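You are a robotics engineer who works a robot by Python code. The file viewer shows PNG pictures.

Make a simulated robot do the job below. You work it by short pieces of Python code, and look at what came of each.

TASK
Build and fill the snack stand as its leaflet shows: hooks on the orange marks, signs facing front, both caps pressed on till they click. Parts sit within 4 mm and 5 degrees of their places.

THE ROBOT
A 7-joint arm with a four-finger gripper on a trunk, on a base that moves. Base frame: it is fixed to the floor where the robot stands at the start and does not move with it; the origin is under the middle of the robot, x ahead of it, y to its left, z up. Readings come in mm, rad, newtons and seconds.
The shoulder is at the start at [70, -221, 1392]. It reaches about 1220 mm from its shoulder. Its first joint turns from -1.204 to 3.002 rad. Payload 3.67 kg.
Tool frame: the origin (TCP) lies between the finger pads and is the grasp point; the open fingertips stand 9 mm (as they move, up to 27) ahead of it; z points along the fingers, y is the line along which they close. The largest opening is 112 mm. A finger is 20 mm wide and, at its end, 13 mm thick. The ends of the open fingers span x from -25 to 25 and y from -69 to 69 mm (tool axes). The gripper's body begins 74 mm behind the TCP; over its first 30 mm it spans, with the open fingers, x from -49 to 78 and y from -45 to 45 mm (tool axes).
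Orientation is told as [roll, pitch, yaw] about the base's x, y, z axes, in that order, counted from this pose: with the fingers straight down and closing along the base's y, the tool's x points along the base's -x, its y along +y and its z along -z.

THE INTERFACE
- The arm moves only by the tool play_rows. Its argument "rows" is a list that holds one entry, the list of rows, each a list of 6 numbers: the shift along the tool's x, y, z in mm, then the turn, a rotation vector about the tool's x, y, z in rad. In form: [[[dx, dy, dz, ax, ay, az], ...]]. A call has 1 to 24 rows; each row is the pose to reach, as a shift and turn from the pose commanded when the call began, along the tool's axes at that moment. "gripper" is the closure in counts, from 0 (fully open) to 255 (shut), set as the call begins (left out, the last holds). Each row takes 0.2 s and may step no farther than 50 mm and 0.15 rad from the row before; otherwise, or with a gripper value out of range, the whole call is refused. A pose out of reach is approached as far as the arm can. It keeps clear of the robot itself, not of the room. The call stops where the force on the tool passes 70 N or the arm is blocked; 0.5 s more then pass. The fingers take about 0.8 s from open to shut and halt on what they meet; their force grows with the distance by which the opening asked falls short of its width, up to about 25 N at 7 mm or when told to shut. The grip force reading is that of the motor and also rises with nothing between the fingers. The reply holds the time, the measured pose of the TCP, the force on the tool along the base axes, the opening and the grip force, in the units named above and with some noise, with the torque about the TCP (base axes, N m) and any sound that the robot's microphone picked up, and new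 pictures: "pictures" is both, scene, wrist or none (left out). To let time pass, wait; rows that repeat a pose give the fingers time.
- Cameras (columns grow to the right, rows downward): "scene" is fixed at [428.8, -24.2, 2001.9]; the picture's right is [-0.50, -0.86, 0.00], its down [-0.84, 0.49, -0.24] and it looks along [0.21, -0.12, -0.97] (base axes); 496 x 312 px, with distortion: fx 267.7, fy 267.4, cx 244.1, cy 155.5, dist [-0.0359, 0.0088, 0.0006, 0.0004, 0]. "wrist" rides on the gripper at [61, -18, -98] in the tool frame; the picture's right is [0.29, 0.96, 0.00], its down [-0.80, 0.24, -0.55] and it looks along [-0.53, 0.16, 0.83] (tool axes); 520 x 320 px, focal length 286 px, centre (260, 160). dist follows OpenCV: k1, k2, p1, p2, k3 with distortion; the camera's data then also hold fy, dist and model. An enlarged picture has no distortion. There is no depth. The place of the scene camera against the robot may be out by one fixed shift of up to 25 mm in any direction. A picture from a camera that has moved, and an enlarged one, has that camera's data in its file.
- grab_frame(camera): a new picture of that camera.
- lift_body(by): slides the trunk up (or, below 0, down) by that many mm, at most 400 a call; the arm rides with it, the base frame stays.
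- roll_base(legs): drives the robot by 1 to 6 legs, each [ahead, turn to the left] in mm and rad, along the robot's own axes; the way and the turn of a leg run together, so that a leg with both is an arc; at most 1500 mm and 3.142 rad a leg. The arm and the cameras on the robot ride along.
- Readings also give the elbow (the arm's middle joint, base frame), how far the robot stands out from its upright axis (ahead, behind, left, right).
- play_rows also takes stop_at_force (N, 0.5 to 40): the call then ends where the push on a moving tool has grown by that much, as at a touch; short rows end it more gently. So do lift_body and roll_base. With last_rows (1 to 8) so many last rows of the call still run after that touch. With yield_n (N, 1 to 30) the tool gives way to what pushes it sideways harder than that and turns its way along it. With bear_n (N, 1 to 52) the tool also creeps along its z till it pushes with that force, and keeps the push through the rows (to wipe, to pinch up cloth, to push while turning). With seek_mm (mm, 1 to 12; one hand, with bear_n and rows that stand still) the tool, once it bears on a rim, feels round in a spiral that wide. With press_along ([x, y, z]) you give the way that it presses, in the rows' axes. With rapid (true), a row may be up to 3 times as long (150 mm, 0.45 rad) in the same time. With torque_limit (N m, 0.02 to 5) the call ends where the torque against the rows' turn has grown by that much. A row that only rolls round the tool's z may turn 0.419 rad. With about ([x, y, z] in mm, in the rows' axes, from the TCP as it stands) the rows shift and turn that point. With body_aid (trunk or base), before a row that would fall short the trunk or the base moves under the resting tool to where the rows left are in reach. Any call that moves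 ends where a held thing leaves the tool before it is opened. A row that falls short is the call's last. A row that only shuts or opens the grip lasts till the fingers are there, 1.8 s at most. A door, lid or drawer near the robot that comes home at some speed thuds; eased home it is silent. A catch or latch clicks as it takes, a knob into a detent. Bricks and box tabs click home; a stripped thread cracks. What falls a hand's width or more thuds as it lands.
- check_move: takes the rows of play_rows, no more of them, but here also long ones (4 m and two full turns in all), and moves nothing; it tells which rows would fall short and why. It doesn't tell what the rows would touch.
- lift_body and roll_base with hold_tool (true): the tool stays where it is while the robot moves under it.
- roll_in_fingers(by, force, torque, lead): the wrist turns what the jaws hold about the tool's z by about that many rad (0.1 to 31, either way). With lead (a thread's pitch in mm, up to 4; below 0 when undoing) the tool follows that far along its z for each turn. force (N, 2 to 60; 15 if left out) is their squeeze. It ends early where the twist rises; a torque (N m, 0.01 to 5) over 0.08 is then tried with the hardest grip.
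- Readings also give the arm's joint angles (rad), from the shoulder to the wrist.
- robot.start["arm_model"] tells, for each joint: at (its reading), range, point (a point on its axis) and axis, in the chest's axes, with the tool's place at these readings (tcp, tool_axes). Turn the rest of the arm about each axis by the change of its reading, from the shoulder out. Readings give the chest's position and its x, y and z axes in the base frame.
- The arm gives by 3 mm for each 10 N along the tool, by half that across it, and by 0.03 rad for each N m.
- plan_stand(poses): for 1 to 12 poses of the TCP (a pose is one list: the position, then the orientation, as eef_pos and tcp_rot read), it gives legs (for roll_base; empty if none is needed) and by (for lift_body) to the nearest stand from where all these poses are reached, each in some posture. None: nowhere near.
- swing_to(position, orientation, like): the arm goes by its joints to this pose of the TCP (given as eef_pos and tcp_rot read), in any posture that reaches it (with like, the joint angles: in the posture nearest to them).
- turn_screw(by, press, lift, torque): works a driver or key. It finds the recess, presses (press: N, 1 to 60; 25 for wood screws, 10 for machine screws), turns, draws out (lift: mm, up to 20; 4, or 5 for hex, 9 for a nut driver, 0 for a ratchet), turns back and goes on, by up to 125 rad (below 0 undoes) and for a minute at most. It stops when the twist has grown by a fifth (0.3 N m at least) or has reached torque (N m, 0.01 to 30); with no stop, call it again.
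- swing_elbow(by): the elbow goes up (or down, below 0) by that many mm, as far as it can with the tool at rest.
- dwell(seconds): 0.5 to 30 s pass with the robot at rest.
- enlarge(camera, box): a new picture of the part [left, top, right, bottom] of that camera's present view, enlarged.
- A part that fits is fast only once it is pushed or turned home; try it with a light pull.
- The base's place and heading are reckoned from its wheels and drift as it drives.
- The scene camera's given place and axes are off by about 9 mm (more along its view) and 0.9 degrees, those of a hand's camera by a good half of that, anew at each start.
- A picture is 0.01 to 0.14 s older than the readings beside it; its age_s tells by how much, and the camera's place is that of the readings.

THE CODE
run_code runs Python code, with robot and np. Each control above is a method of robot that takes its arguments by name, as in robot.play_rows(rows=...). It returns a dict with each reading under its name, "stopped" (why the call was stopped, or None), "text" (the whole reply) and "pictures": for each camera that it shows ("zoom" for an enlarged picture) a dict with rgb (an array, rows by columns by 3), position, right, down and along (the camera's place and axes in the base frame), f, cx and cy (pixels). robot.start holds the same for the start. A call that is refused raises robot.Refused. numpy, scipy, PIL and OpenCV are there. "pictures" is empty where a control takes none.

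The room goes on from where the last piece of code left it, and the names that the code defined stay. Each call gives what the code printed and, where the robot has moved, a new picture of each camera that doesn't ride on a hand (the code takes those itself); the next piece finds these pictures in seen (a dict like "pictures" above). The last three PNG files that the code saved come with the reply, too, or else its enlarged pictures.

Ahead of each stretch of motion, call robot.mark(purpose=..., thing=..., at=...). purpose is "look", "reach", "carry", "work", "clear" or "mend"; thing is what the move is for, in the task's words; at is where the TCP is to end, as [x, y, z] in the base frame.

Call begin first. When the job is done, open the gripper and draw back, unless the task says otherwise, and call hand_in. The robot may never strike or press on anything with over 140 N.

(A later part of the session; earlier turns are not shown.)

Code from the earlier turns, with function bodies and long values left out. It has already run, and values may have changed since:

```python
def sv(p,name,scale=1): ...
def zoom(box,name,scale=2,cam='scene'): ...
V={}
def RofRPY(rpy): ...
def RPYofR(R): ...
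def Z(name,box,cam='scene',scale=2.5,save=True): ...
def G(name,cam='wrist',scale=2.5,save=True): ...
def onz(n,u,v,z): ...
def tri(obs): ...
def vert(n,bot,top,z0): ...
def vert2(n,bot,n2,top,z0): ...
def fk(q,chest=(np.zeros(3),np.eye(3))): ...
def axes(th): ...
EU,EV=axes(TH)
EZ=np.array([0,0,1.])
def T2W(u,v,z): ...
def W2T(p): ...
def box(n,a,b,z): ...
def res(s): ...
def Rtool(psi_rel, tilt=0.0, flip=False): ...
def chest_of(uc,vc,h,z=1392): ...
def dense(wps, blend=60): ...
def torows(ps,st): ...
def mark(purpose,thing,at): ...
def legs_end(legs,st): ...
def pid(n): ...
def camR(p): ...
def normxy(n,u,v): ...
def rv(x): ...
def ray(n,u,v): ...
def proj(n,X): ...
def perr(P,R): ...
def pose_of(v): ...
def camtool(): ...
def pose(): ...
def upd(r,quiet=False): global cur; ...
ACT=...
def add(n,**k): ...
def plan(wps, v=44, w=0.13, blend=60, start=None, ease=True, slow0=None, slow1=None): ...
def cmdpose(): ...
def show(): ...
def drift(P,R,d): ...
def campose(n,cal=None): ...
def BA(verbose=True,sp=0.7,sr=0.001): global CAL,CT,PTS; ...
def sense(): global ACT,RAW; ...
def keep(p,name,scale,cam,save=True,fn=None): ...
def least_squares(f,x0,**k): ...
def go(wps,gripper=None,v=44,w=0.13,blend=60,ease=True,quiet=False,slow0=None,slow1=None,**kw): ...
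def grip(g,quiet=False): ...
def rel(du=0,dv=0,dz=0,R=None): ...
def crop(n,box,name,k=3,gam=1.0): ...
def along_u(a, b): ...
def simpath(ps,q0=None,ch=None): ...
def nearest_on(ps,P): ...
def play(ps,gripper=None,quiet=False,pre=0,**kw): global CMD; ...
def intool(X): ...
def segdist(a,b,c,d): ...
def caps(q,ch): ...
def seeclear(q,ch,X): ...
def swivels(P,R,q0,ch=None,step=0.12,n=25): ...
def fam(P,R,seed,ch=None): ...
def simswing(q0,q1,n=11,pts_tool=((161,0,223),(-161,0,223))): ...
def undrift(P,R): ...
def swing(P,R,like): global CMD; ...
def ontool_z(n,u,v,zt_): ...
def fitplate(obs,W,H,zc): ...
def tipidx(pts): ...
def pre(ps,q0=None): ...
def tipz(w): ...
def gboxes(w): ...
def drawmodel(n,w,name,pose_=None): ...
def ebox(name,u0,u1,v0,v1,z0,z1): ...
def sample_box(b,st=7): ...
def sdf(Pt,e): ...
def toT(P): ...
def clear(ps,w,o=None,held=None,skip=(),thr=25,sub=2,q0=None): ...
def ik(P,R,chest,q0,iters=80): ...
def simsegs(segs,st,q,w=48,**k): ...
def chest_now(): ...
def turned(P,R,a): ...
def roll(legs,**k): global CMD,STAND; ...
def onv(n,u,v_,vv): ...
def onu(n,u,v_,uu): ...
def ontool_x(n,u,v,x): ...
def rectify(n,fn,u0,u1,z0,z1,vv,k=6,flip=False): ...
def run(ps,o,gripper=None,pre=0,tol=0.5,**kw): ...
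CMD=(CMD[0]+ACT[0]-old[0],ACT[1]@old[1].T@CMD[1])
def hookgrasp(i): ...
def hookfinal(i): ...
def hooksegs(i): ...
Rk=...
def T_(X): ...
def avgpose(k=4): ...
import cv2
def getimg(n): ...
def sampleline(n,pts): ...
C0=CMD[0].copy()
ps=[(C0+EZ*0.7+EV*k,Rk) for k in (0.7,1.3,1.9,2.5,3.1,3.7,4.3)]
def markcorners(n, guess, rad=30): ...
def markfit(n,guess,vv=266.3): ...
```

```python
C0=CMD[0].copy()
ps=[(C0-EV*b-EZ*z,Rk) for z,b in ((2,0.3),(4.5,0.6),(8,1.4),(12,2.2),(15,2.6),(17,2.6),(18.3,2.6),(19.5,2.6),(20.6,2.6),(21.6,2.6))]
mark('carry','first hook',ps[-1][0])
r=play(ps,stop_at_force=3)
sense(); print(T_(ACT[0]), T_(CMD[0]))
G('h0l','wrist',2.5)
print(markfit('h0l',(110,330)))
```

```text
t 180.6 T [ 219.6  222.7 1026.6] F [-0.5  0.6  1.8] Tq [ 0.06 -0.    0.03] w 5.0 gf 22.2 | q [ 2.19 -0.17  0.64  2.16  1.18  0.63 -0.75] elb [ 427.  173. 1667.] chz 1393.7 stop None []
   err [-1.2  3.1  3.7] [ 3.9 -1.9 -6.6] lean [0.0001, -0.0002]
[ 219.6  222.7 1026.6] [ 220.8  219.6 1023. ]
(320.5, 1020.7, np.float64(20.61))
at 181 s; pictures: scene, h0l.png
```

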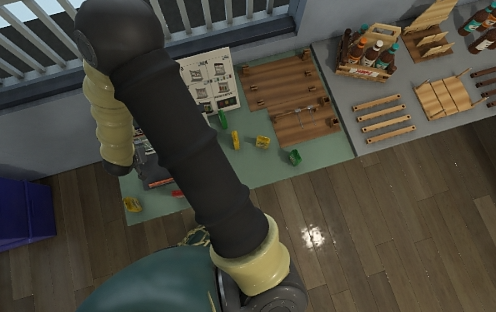

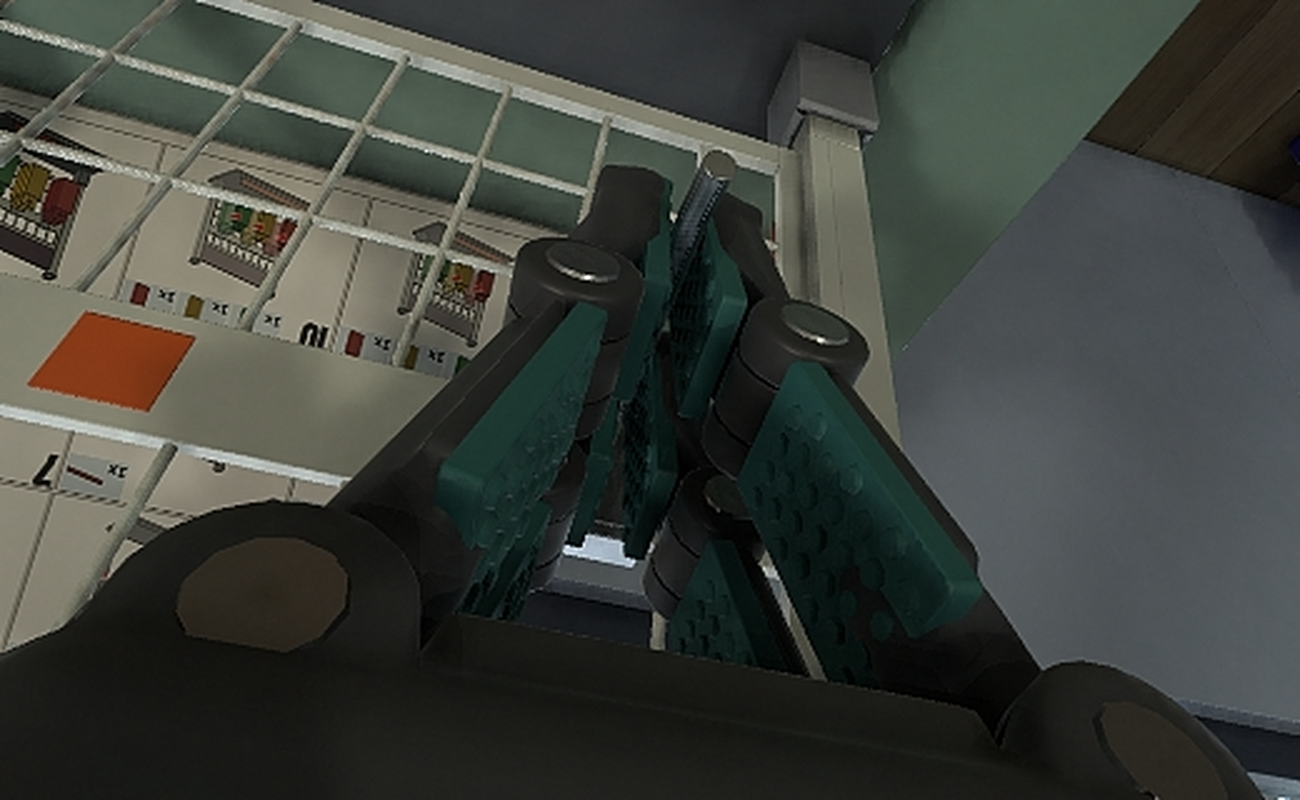

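```python
mark('clear','first hook',CMD[0]+[0,0,40])
grip(195)
sense()
G('h0m','wrist',2.5)
ebox('hook0',217,223,185,272,1011,1021)
C0=CMD[0].copy()
g1=T2W(890.1-0.7,230.5-2.5,861-1.8)
wps=[(C0+EZ*42-EV*15,Rk,22),(T2W(520,195,1020),Rk,100),(g1-Rk[:,2]*110-EU*15,Rk,60),(g1,Rk)]
ps=plan(wps,slow0=(15,15),slow1=(20,14))
o=pre(ps)
clear(ps,25,o)
```

```text
t 181.2 T [ 219.7  220.7 1025.5] F [ 0.1 -0.5  0.6] Tq [-0.01  0.03  0.03] w 26.1 gf 0.1 | q [ 2.19 -0.17  0.64  2.16  1.18  0.63 -0.74] elb [ 429.  170. 1665.] chz 1393.7 stop None ['mean force: [0.32, 0.2, 0.54]']
   err [-1.1  1.2  2.5] [ 2.2 -2.1 -6. ] lean [0.0001, -0.0001]
rows 24 qend [ 2.13  0.93 -0.14  1.92  0.12  0.23 -1.05] margin [0.56 0.24 1.9  0.07 1.64 1.35 1.95] ikerr 0.0001 elb [ 953.   19. 1526.] tip [1028  763]
clear {('postL', 'hand'): (22, 0), ('panel', 'hand'): (14, 0), ('hook0', 'hand'): (5, 3), ('grid', 'hand'): (14, 0), ('yel3', 'hand'): (22, 15), ('hook1', 'hand'): (4, 20), ('hookrack', 'hand'): (5, 23), ('hook2', 'hand'): (23, 23), ('table', 'hand'): (24, 23)}
at 181 s; pictures: scene, h0m.png
```

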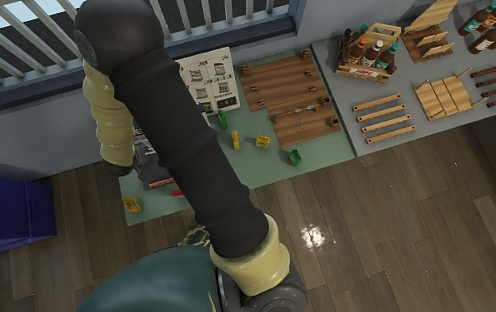

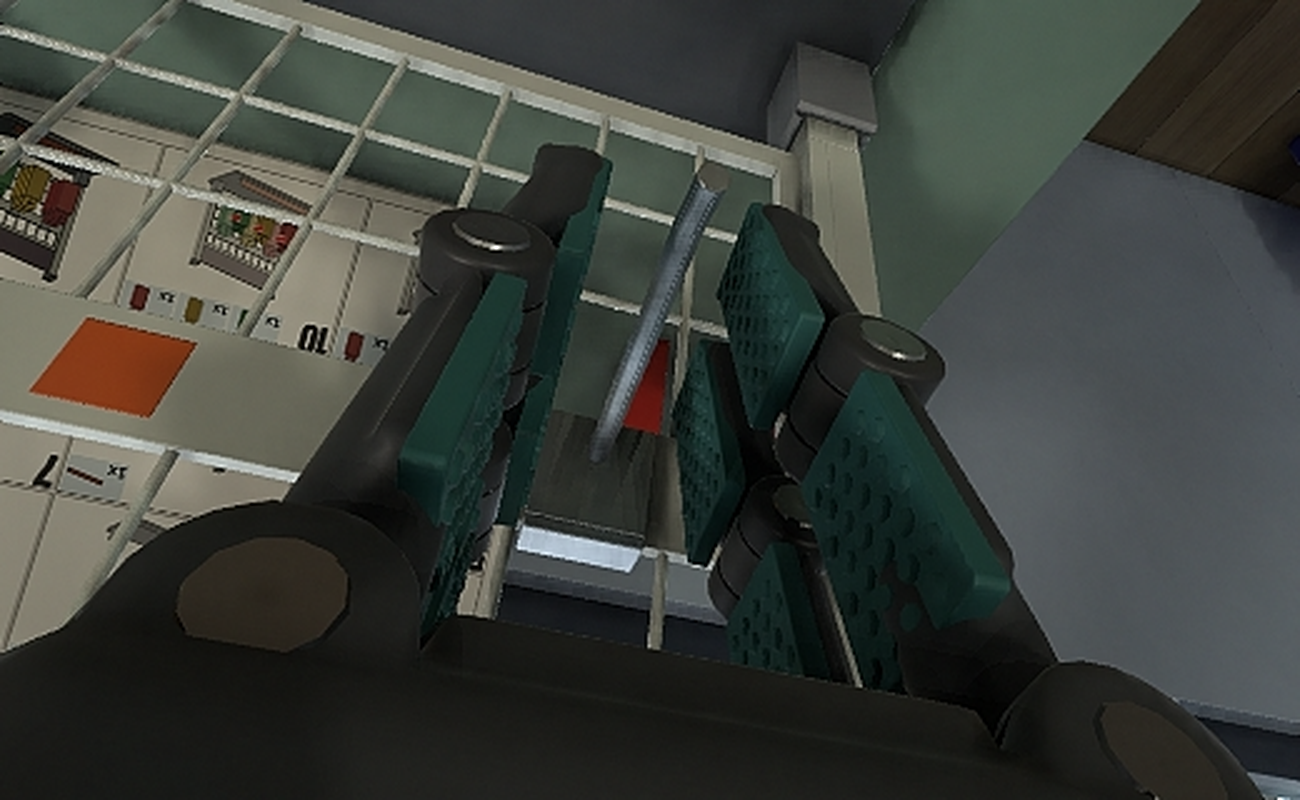

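```python
n='h0m'
print('clip',T_(onv(n,516,548,277)),T_(onv(n,632,572,277)),'wires',T_(onv(n,497,540,271.5)),T_(onv(n,661,570,271.5)))
print('tip',T_(onv(n,711,178,186)),'root',T_(onv(n,600,455,266)))
wps=[(C0+EZ*55-EV*18,Rk,22),(T2W(520,195,1030),Rk,100),(g1-Rk[:,2]*125,Rk,65),(g1,Rk)]
ps=plan(wps,slow0=(12,18),slow1=(15,16),v=46)
o=pre(ps)
clear(ps,25,o)
```

```text
clip [ 233.6  277.  1036.7] [ 207.1  277.  1036.9] wires [ 237.9  271.5 1038.2] [ 201.8  271.5 1037.6]
tip [ 220.1  186.  1017.8] root [ 219.9  266.  1015.4]
rows 23 qend [ 2.13  0.93 -0.13  1.92  0.15  0.23 -1.08] margin [0.49 0.24 1.88 0.06 1.61 1.36 1.92] ikerr 0.0001 elb [ 955.   17. 1525.] tip [1030  762]
clear {('postL', 'hand'): (22, 0), ('panel', 'hand'): (14, 0), ('hook0', 'hand'): (8, 2), ('grid', 'hand'): (15, 0), ('hook1', 'hand'): (9, 22), ('hookrack', 'hand'): (5, 22), ('hook2', 'hand'): (23, 21), ('table', 'hand'): (24, 22)}
at 181 s; pictures: none, as the robot has not moved
```

```python
mark('reach','second hook',g1)
run(ps,o)
sense(); print(T_(ACT[0]))
G('h1a','wrist',2.5)
```

```text
t 186.3 T [889.5 229.1 861.7] F [ 0.2 -0.4  0.2] Tq [-0.03  0.01  0.  ] w 26.1 gf 0.1 | q [ 2.14  0.93 -0.14  1.93  0.17  0.23 -1.1 ] elb [ 955.   14. 1526.] chz 1392.0 stop None []
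   err [0.1 1.1 2.5] [ 3.7 -0.1 -5.9] lean [0.0001, -0.0009]
[889.5 229.1 861.7]
at 186 s; pictures: scene, h1a.png
```

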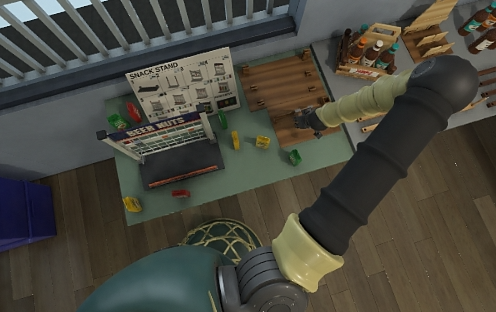

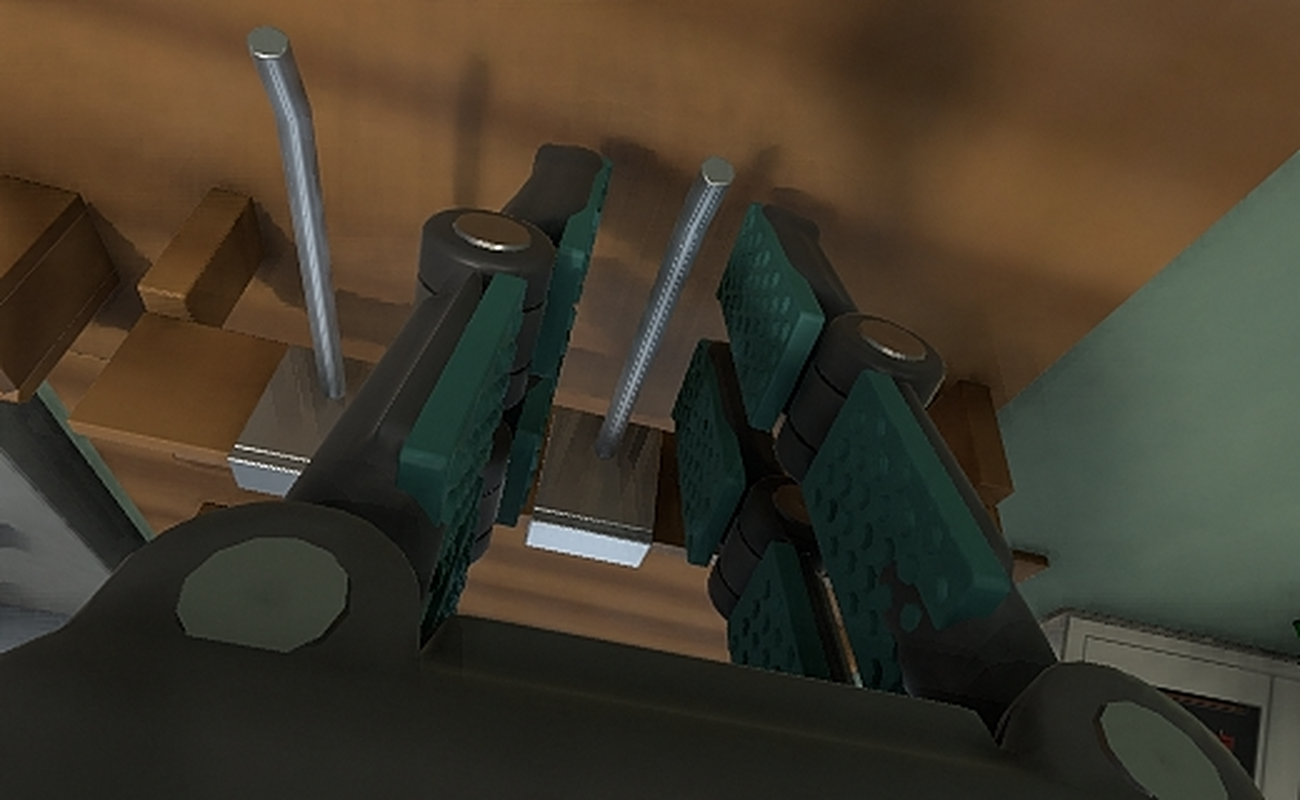

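```python
grip(255)
G('h1b','wrist',2.5,save=False)
P0=CMD[0].copy()
pi1=T2W(322.3+1.0,192-2.5,1049.5-1.0)
wps=[(P0+[0,0,110],Rk,60),(T2W(690,192,990),Rk,80),(T2W(500,181,1008),Rk,60),(pi1,Rk)]
ps=plan(wps,slow0=(25,14))
o=pre(ps)
print(clear(ps,5,o,skip=('hook1','hookrack')))
mark('carry','second hook',T2W(322,222,1026))
run(ps,o)
sense(); perr(pi1,Rk)
G('h1d','wrist',2.5)
rectify('h1d','h1rect',190,460,900,1100,271,k=4)
```

```text
t 187.1 T [889.6 229.  862.5] F [-0.4  0.5  0.1] Tq [-0.06 -0.01  0.12] w 4.7 gf 22.6 | q [ 2.14  0.93 -0.14  1.92  0.17  0.23 -1.1 ] elb [ 956.   19. 1530.] chz 1392.1 stop None ['mean force: [0.26, 0.06, -0.18]']
   err [0.2 1.  3.3] [ 0.  -0.9 -2.6] lean [0.0001, -0.0008]
rows 20 qend [ 2.21  0.06  0.6   2.36  1.    0.72 -0.73] margin [0.56 0.46 1.97 0.06 1.86 1.27 1.91] ikerr 0.0001 elb [ 546.  176. 1679.] tip [1027  753]
clear {('yel3', 'hand'): (24, 8)}
{('yel3', 'hand'): (24, 8)}
t 191.7 T [ 321.4  190.9 1051.7] F [-0.6  0.7 -0.1] Tq [-0.    0.01  0.04] w 4.7 gf 22.7 | q [ 2.21  0.06  0.6   2.36  1.    0.72 -0.73] elb [ 546.  175. 1680.] chz 1394.4 stop None []
   err [-1.9  1.4  3.2] [ 1.3  0.5 -5.9] lean [0.0002, -0.0004]
at 192 s; pictures: scene, h1d.png, h1rect.png
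```

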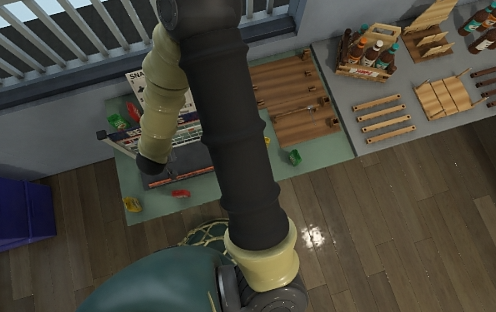

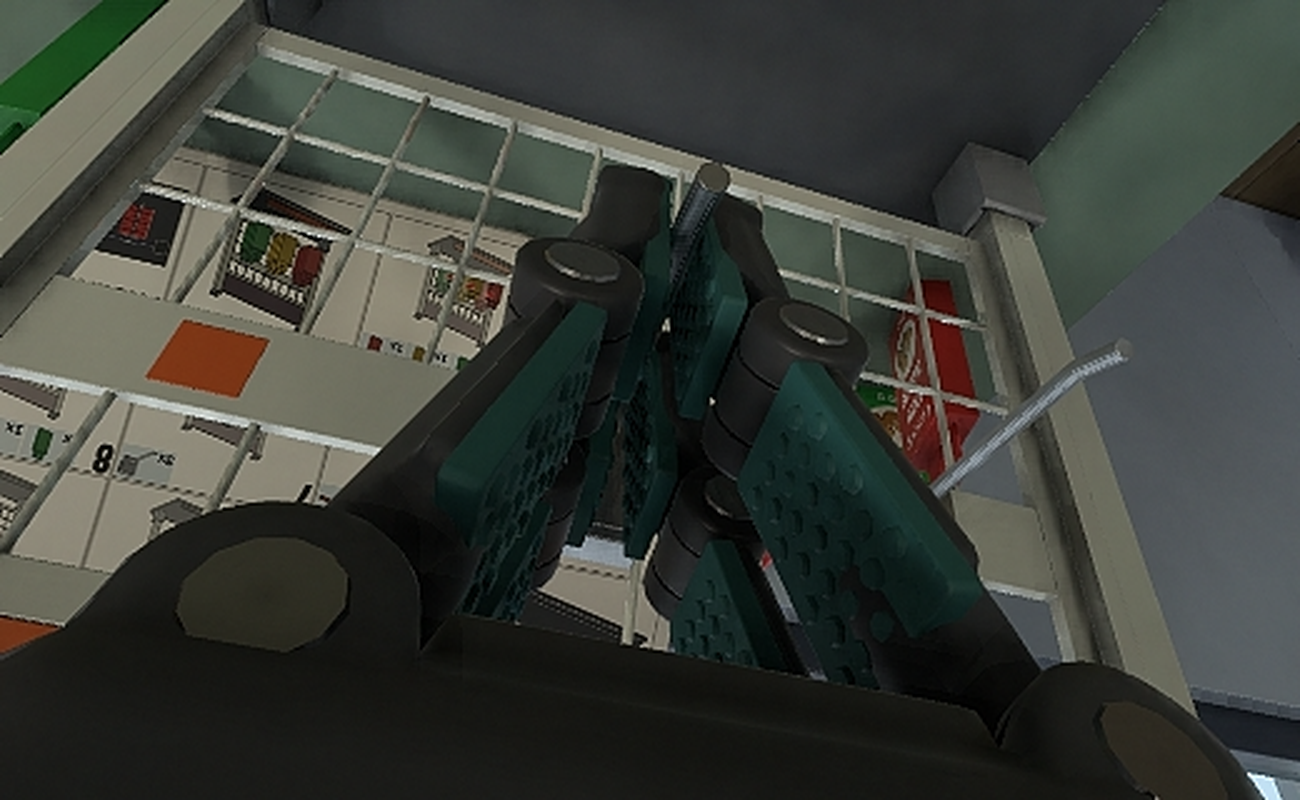

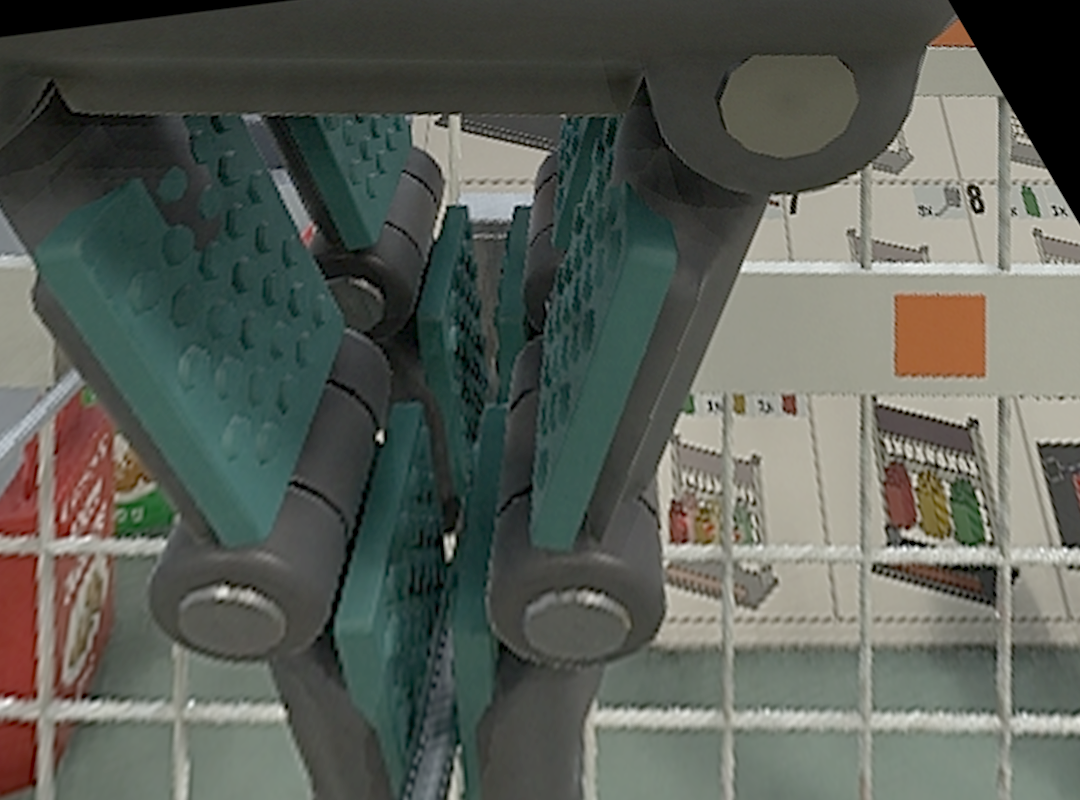

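```python
Z('h1f',[200,190,360,290],'wrist',2.5)
Z('h1t',[260,40,320,100],'wrist',1.5)
print(T_(V['h1d']['tcp']),T_(V['h1f']['tcp']))
print(markfit('h1d',(208,358),268.8))
```

```text
[ 321.4  190.9 1051.7] [ 321.4  190.9 1051.7]
(423.6, 1017.8, np.float64(20.89))
at 192 s; pictures: h1f.png, h1t.png
```

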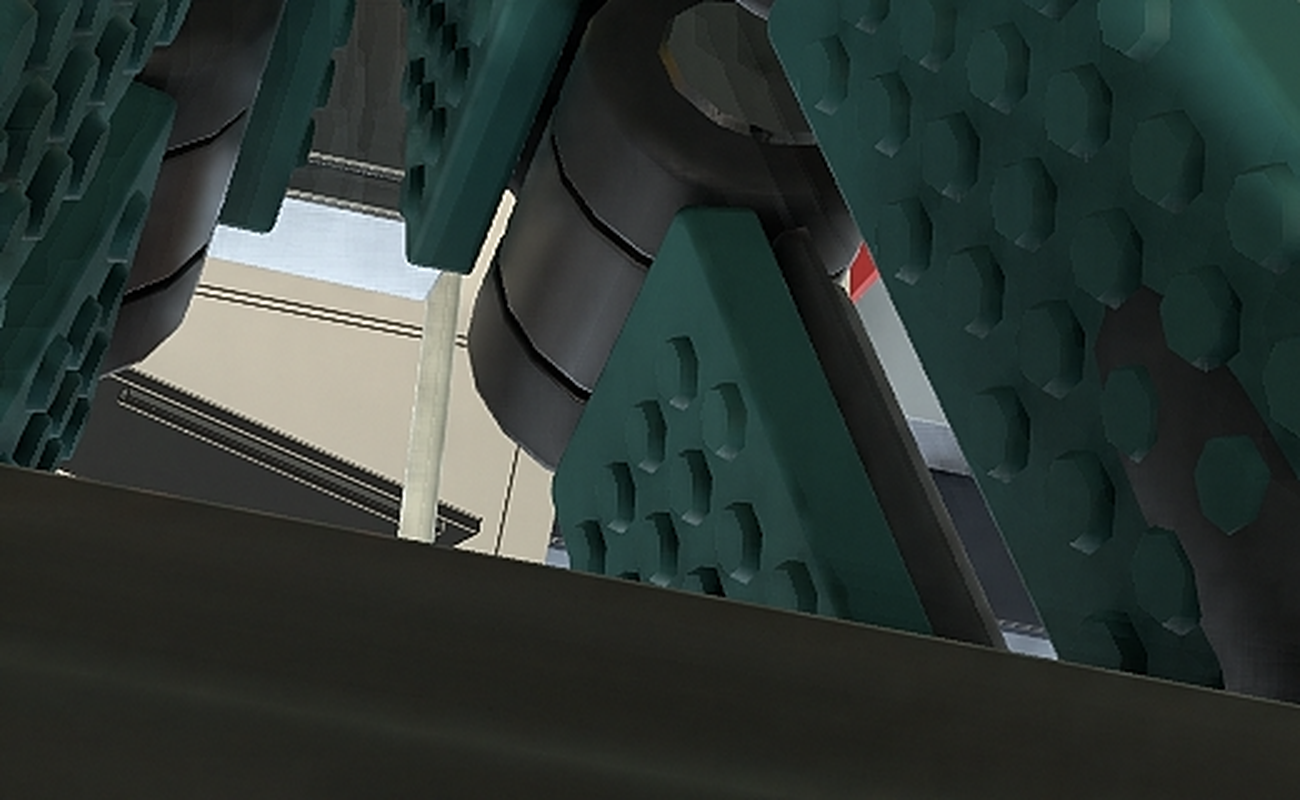

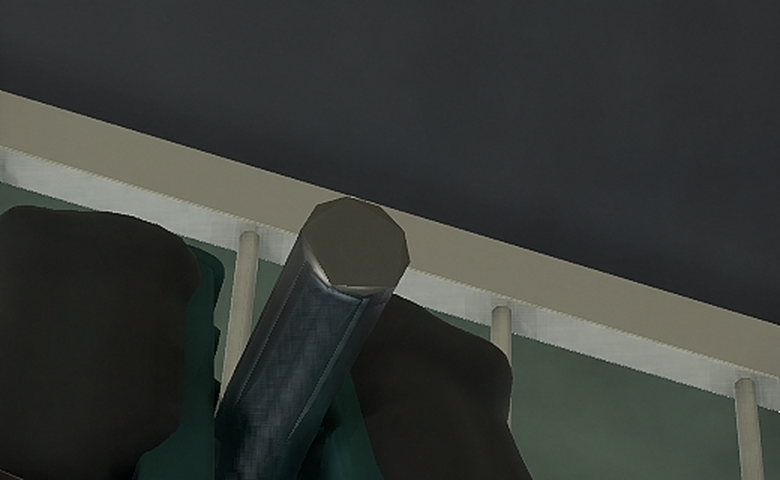

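```python
BLu=W2T(onv('h1f',425,300,190.9+57.3)); print(BLu, BLu[0]+12.7)
def hang(du,vt,name,zpass=1048.5,zseat=1026.0):
    A=W2T(ACT[0]); C0=CMD[0].copy()
    P1=C0+EU*du+EV*(vt-A[1])+EZ*(zpass-A[2])
    ps=[(P1-EV*b+ (C0+EV*(vt-A[1])-P1)*f,Rk) for b,f in ((24,0.5),(18,0.1),(13,0),(8,0),(4,0),(1.5,0),(0,0))]
    D=zpass-zseat
    ps+=[(P1-EV*b-EZ*z,Rk) for z,b in ((1.5,0),(3.5,0),(6,0.1),(10,0.6),(14.5,1.0),(D-4,1.2),(D-2,1.2),(D-0.6,1.2),(D+0.6,1.2),(D+1.6,1.2))]
    mark('carry',name,ps[-1][0])
    r=play(ps,stop_at_force=3.5)
    sense(); print(T_(ACT[0]),T_(CMD[0]))
    return r
r=hang(320.5-(BLu[0]+12.7),221.2,'second hook',zseat=1026.6)
G('h1l','wrist',2.5)
```

```text
[ 309.29  248.2  1062.01] 321.99485369853795
t 195.9 T [ 321.2  221.7 1027.2] F [-1.  -0.4 -0.6] Tq [-0.08 -0.02  0.01] w 4.7 gf 22.7 | q [ 2.16  0.05  0.56  2.28  0.99  0.69 -0.76] elb [ 541.  192. 1658.] chz 1394.3 stop stopped in row 17: the force on the tool changed by as much as was asked; the commanded pose now lies on the row's line, as far along as the tool got []
   err [-0.6  3.1  0. ] [-0.4 -1.9 -3.4] lean [0.0001, -0.0002]
[ 321.2  221.7 1027.2] [ 321.8  218.6 1027.2]
at 196 s; pictures: scene, h1l.png
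```

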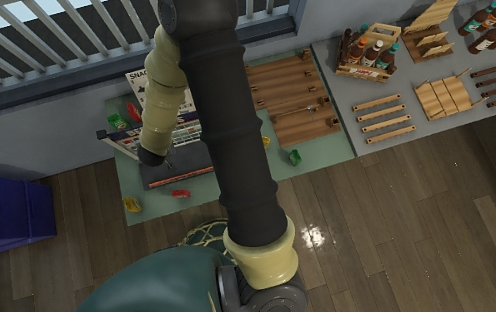

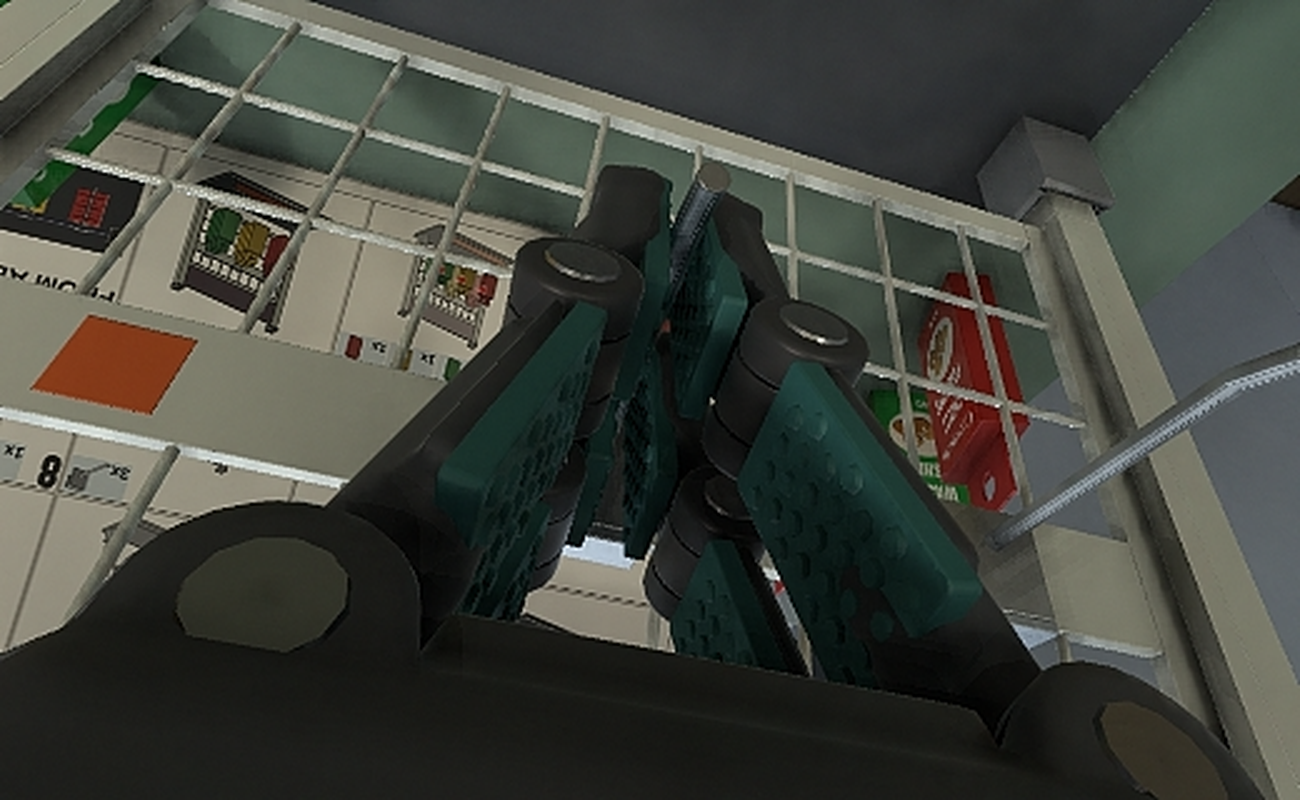

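```python
mark('clear','second hook',CMD[0]+[0,0,40])
grip(195)
sense()
G('h1m','wrist',2.5)
ebox('hook1',318,324,185,272,1011,1021)
C0=CMD[0].copy()
g2=T2W(950.0-0.3,231-1.2,861-2.6)
wps=[(C0+EZ*55-EV*18,Rk,22),(T2W(540,195,1035),Rk,100),(g2-Rk[:,2]*125,Rk,65),(g2,Rk)]
ps=plan(wps,slow0=(12,18),slow1=(15,16),v=46)
o=pre(ps)
clear(ps,25,o)
```

```text
t 196.5 T [ 320.6  221.6 1029.2] F [ 0.2 -0.1  0.5] Tq [ 0.   -0.01 -0.02] w 26.1 gf 0.1 | q [ 2.17  0.05  0.56  2.28  1.    0.68 -0.76] elb [ 542.  192. 1663.] chz 1394.4 stop None ['mean force: [-0.45, 0.29, -0.51]']
   err [-1.2  3.1  2. ] [ 0.8 -1.3 -4.2] lean [0.0001, -0.0002]
rows 22 qend [ 2.16  0.99 -0.17  1.82  0.22  0.12 -1.22] margin [0.44 0.45 1.98 0.06 1.79 1.32 1.78] ikerr 0.0001 elb [ 974.  -10. 1519.] tip [1084  777]
clear {('panel', 'hand'): (13, 0), ('hook1', 'hand'): (9, 0), ('grid', 'hand'): (14, 0), ('hook2', 'hand'): (9, 18), ('hookrack', 'hand'): (4, 21), ('table', 'hand'): (23, 21)}
at 197 s; pictures: scene, h1m.png
```

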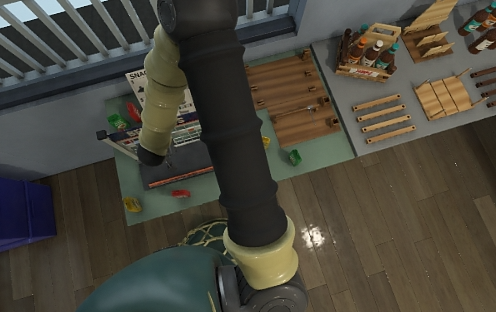

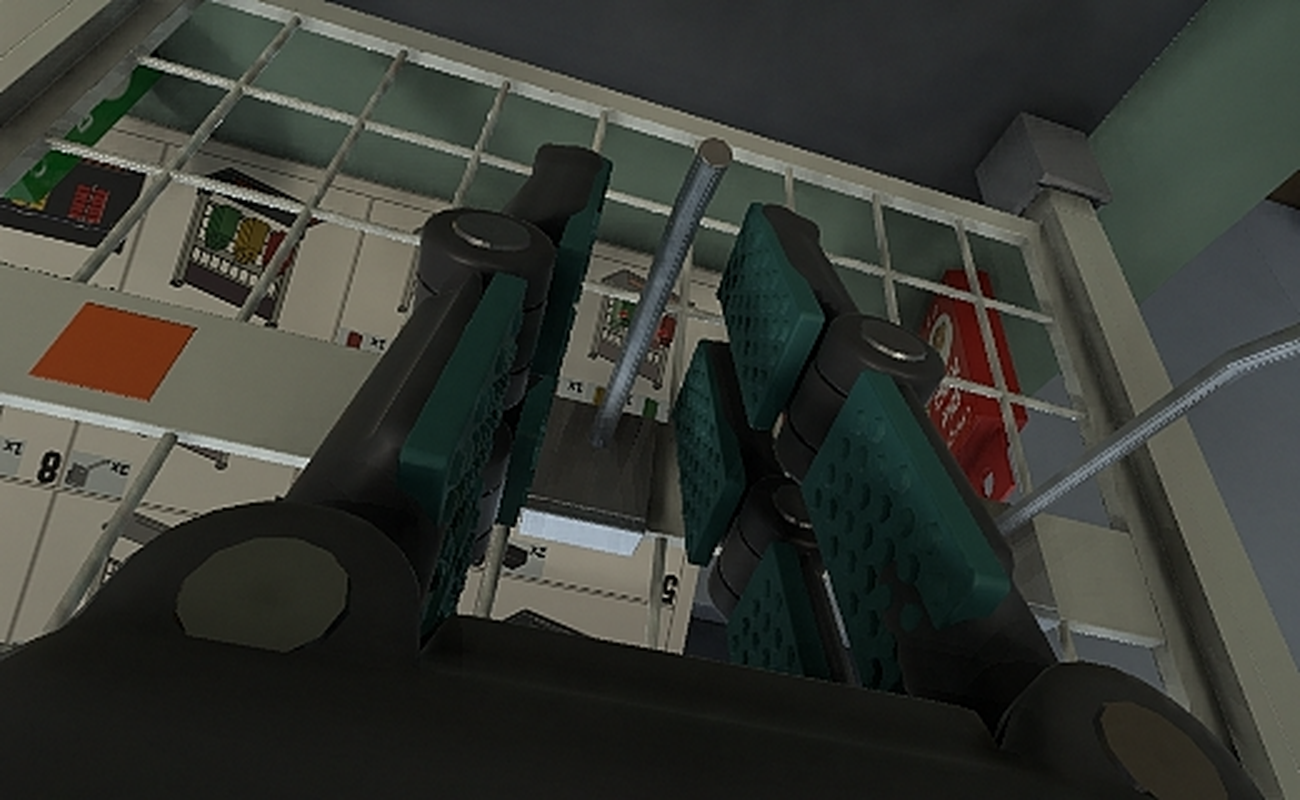

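```python
n='h1m'
print('clip',T_(onv(n,519,533,277)),T_(onv(n,634,556,277)),'wires',T_(onv(n,498,530,271.5)),T_(onv(n,660,545,271.5)))
mark('reach','third hook',g2)
run(ps,o)
sense(); print(T_(ACT[0]))
G('h2a','wrist',2.5)
```

```text
clip [ 334.3  277.  1037.2] [ 307.9  277.  1037.1] wires [ 338.8  271.5 1040.1] [ 303.4  271.5 1035.9]
t 201.6 T [950.2 231.  861. ] F [-1.   0.4  0. ] Tq [-0.    0.02 -0.03] w 26.1 gf 0.1 | q [ 2.16  0.98 -0.18  1.83  0.18  0.13 -1.17] elb [ 973.   -7. 1523.] chz 1394.5 stop None []
   err [0.5 1.2 2.6] [-1.6  0.4 -5.3] lean [0.0, -0.0008]
[950.2 231.  861. ]
at 202 s; pictures: scene, h2a.png
```

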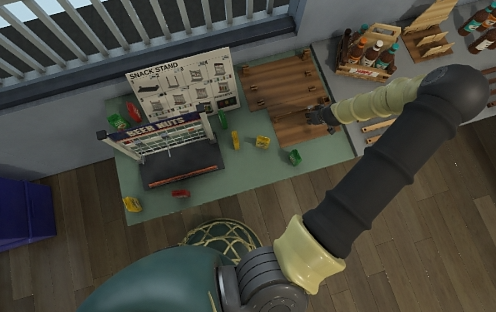

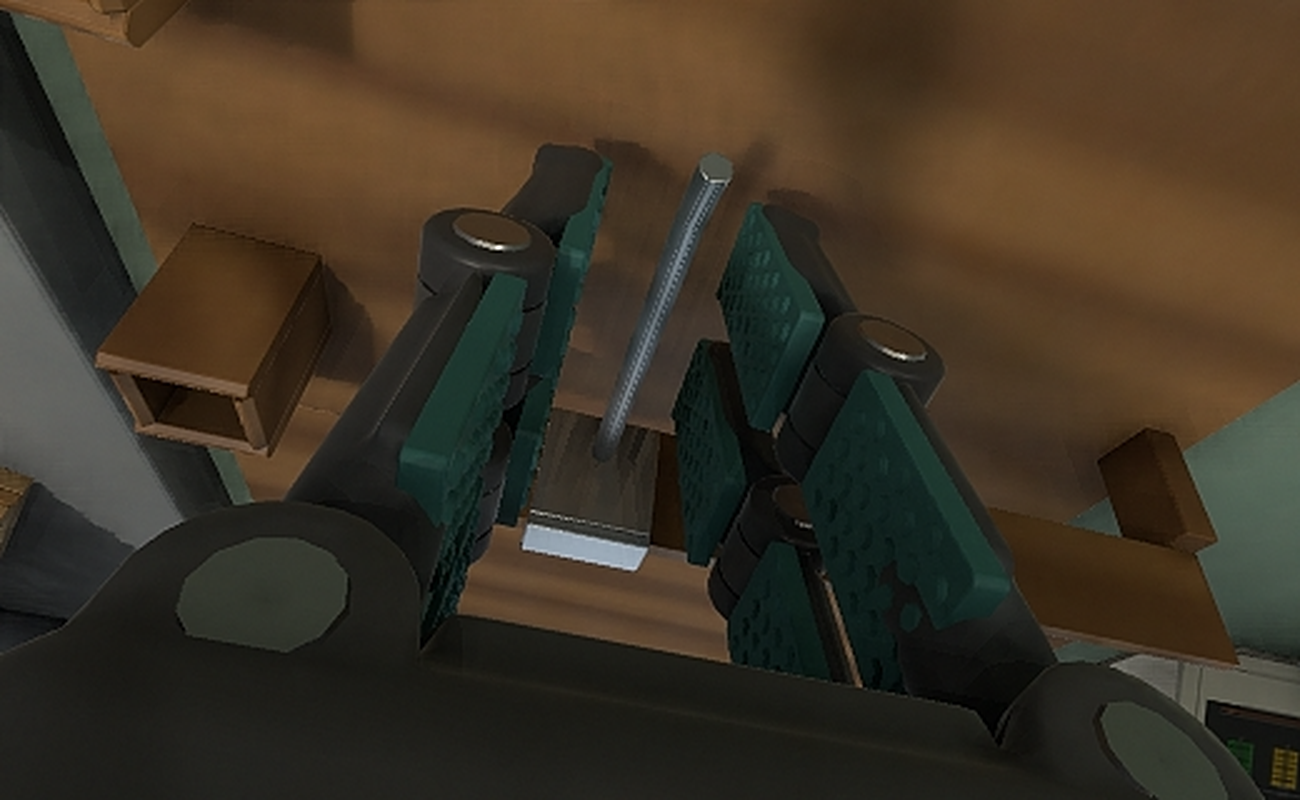

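```python
grip(255)
G('h2b','wrist',2.5,save=False)
P0=CMD[0].copy()
pi2=T2W(423.0+1.5,192-2.0,1048.5-2.5)
wps=[(P0+[0,0,110],Rk,60),(T2W(700,192,990),Rk,80),(T2W(505,183,1018),Rk,40),(pi2,Rk)]
ps=plan(wps,slow0=(25,14))
o=pre(ps)
print(clear(ps,5,o,skip=('hook2','hookrack')))
mark('carry','third hook',T2W(423,222,1026))
run(ps,o)
sense(); perr(pi2,Rk)
G('h2d','wrist',2.5)
rectify('h2d','h2rect',240,510,900,1100,271,k=4)
Z('h2f',[200,190,360,290],'wrist',2.5)
```

```text
t 202.1 T [948.8 231.1 861.1] F [ 0.2  0.  -0.4] Tq [-0.03  0.02  0.06] w 5.1 gf 22.7 | q [ 2.16  0.98 -0.18  1.83  0.18  0.12 -1.17] elb [ 971.   -7. 1521.] chz 1394.5 stop None ['mean force: [-0.14, 0.23, 0.17]']
   err [-0.9  1.3  2.7] [-1.  0. -3.] lean [0.0, -0.0008]
rows 19 qend [ 2.22  0.25  0.44  2.44  0.82  0.71 -0.78] margin [0.53 0.65 2.12 0.05 2.05 1.29 1.84] ikerr 0.0001 elb [ 650.  164. 1676.] tip [1079  742]
clear {}
{}
t 206.5 T [ 422.7  192.2 1047.8] F [0.2 0.4 0. ] Tq [-0.04 -0.01 -0.02] w 5.1 gf 22.6 | q [ 2.21  0.28  0.46  2.44  0.84  0.73 -0.82] elb [ 660.  163. 1671.] chz 1394.2 stop None []
   err [-1.8  2.2  1.8] [-1.1 -1.7 -5.4] lean [0.0001, -0.0006]
at 207 s; pictures: scene, h2d.png, h2rect.png, h2f.png
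```

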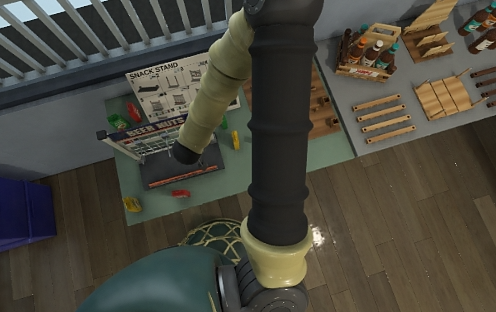

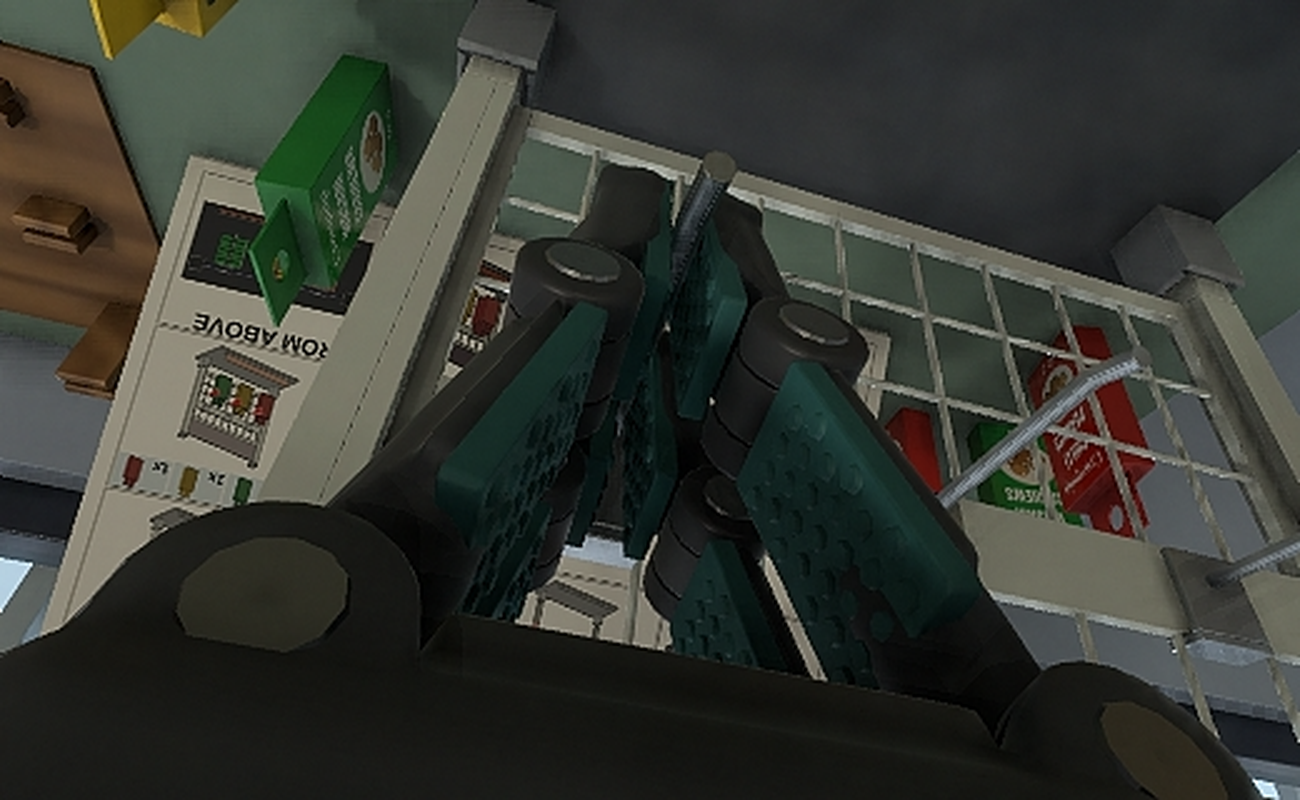

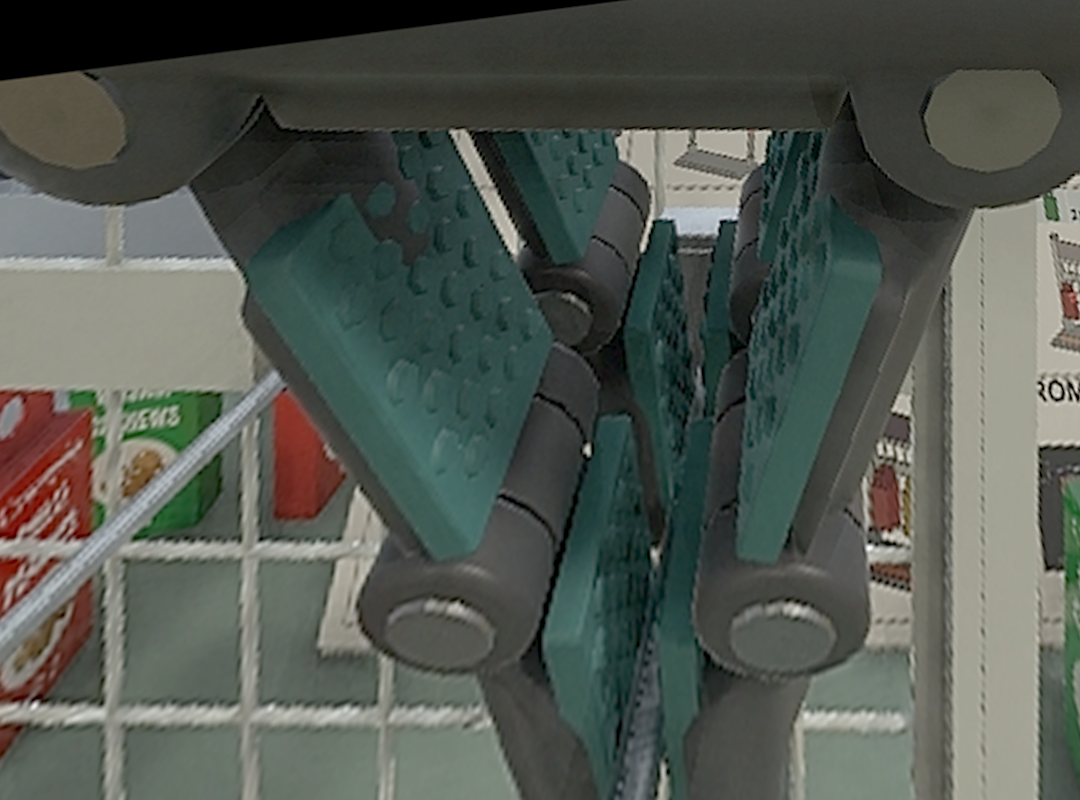

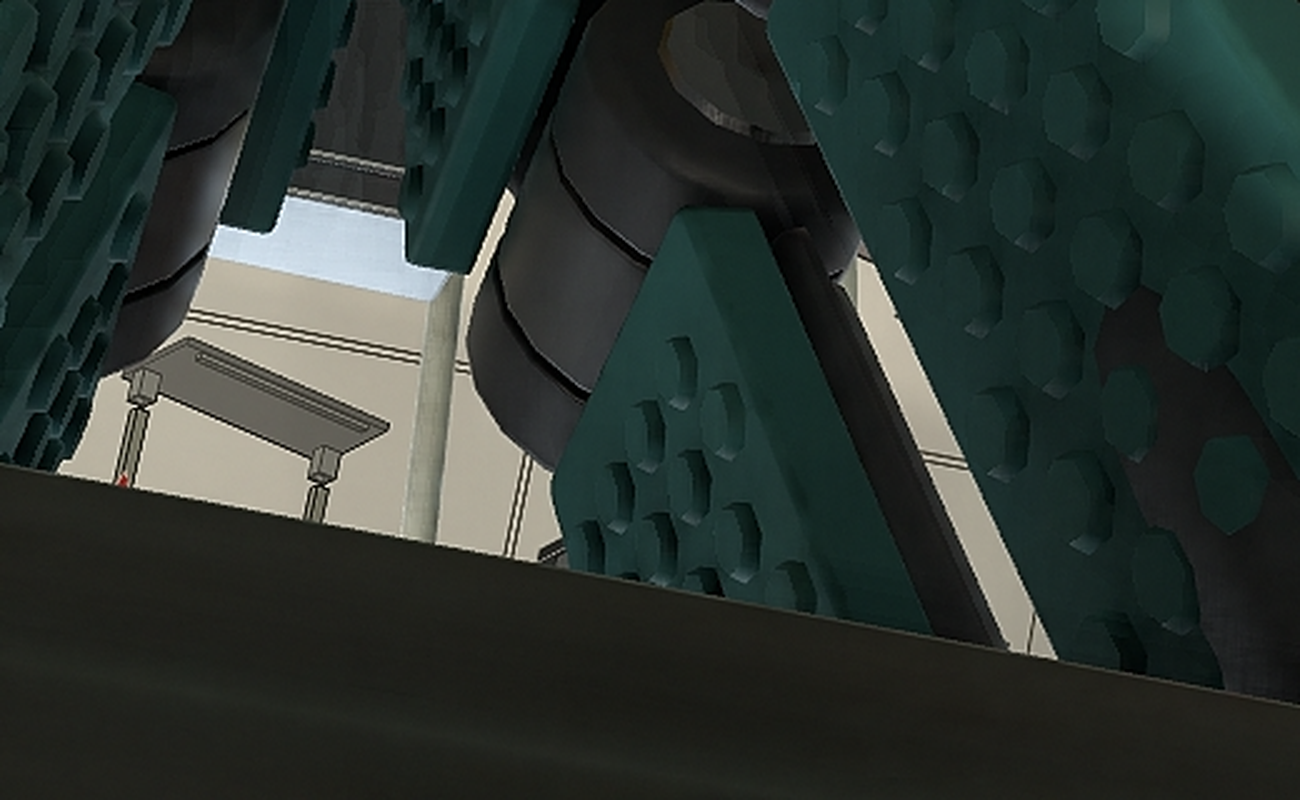

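```python
BLu=W2T(onv('h2f',431,301,192.2+55.3)); print(BLu, BLu[0]+12.7)
r=hang(421.9-(BLu[0]+12.7),222.7,'third hook',zpass=1048,zseat=1025.6)
G('h2l','wrist',2.5)
```

```text
[ 410.54  247.5  1058.77] 423.24123300716474
t 210.9 T [ 422.2  222.  1027.5] F [-0.  -1.  -0.6] Tq [-0.05 -0.   -0.01] w 5.1 gf 22.5 | q [ 2.17  0.26  0.45  2.36  0.84  0.7  -0.84] elb [ 657.  175. 1654.] chz 1395.3 stop stopped in row 17: the force on the tool changed by as much as was asked; the commanded pose now lies on the row's line, as far along as the tool got []
   err [-1.   2.7  0. ] [ 3.  -1.6 -3.9] lean [0.0, -0.0003]
[ 422.2  222.  1027.5] [ 423.2  219.3 1027.5]
at 211 s; pictures: scene, h2l.png
```

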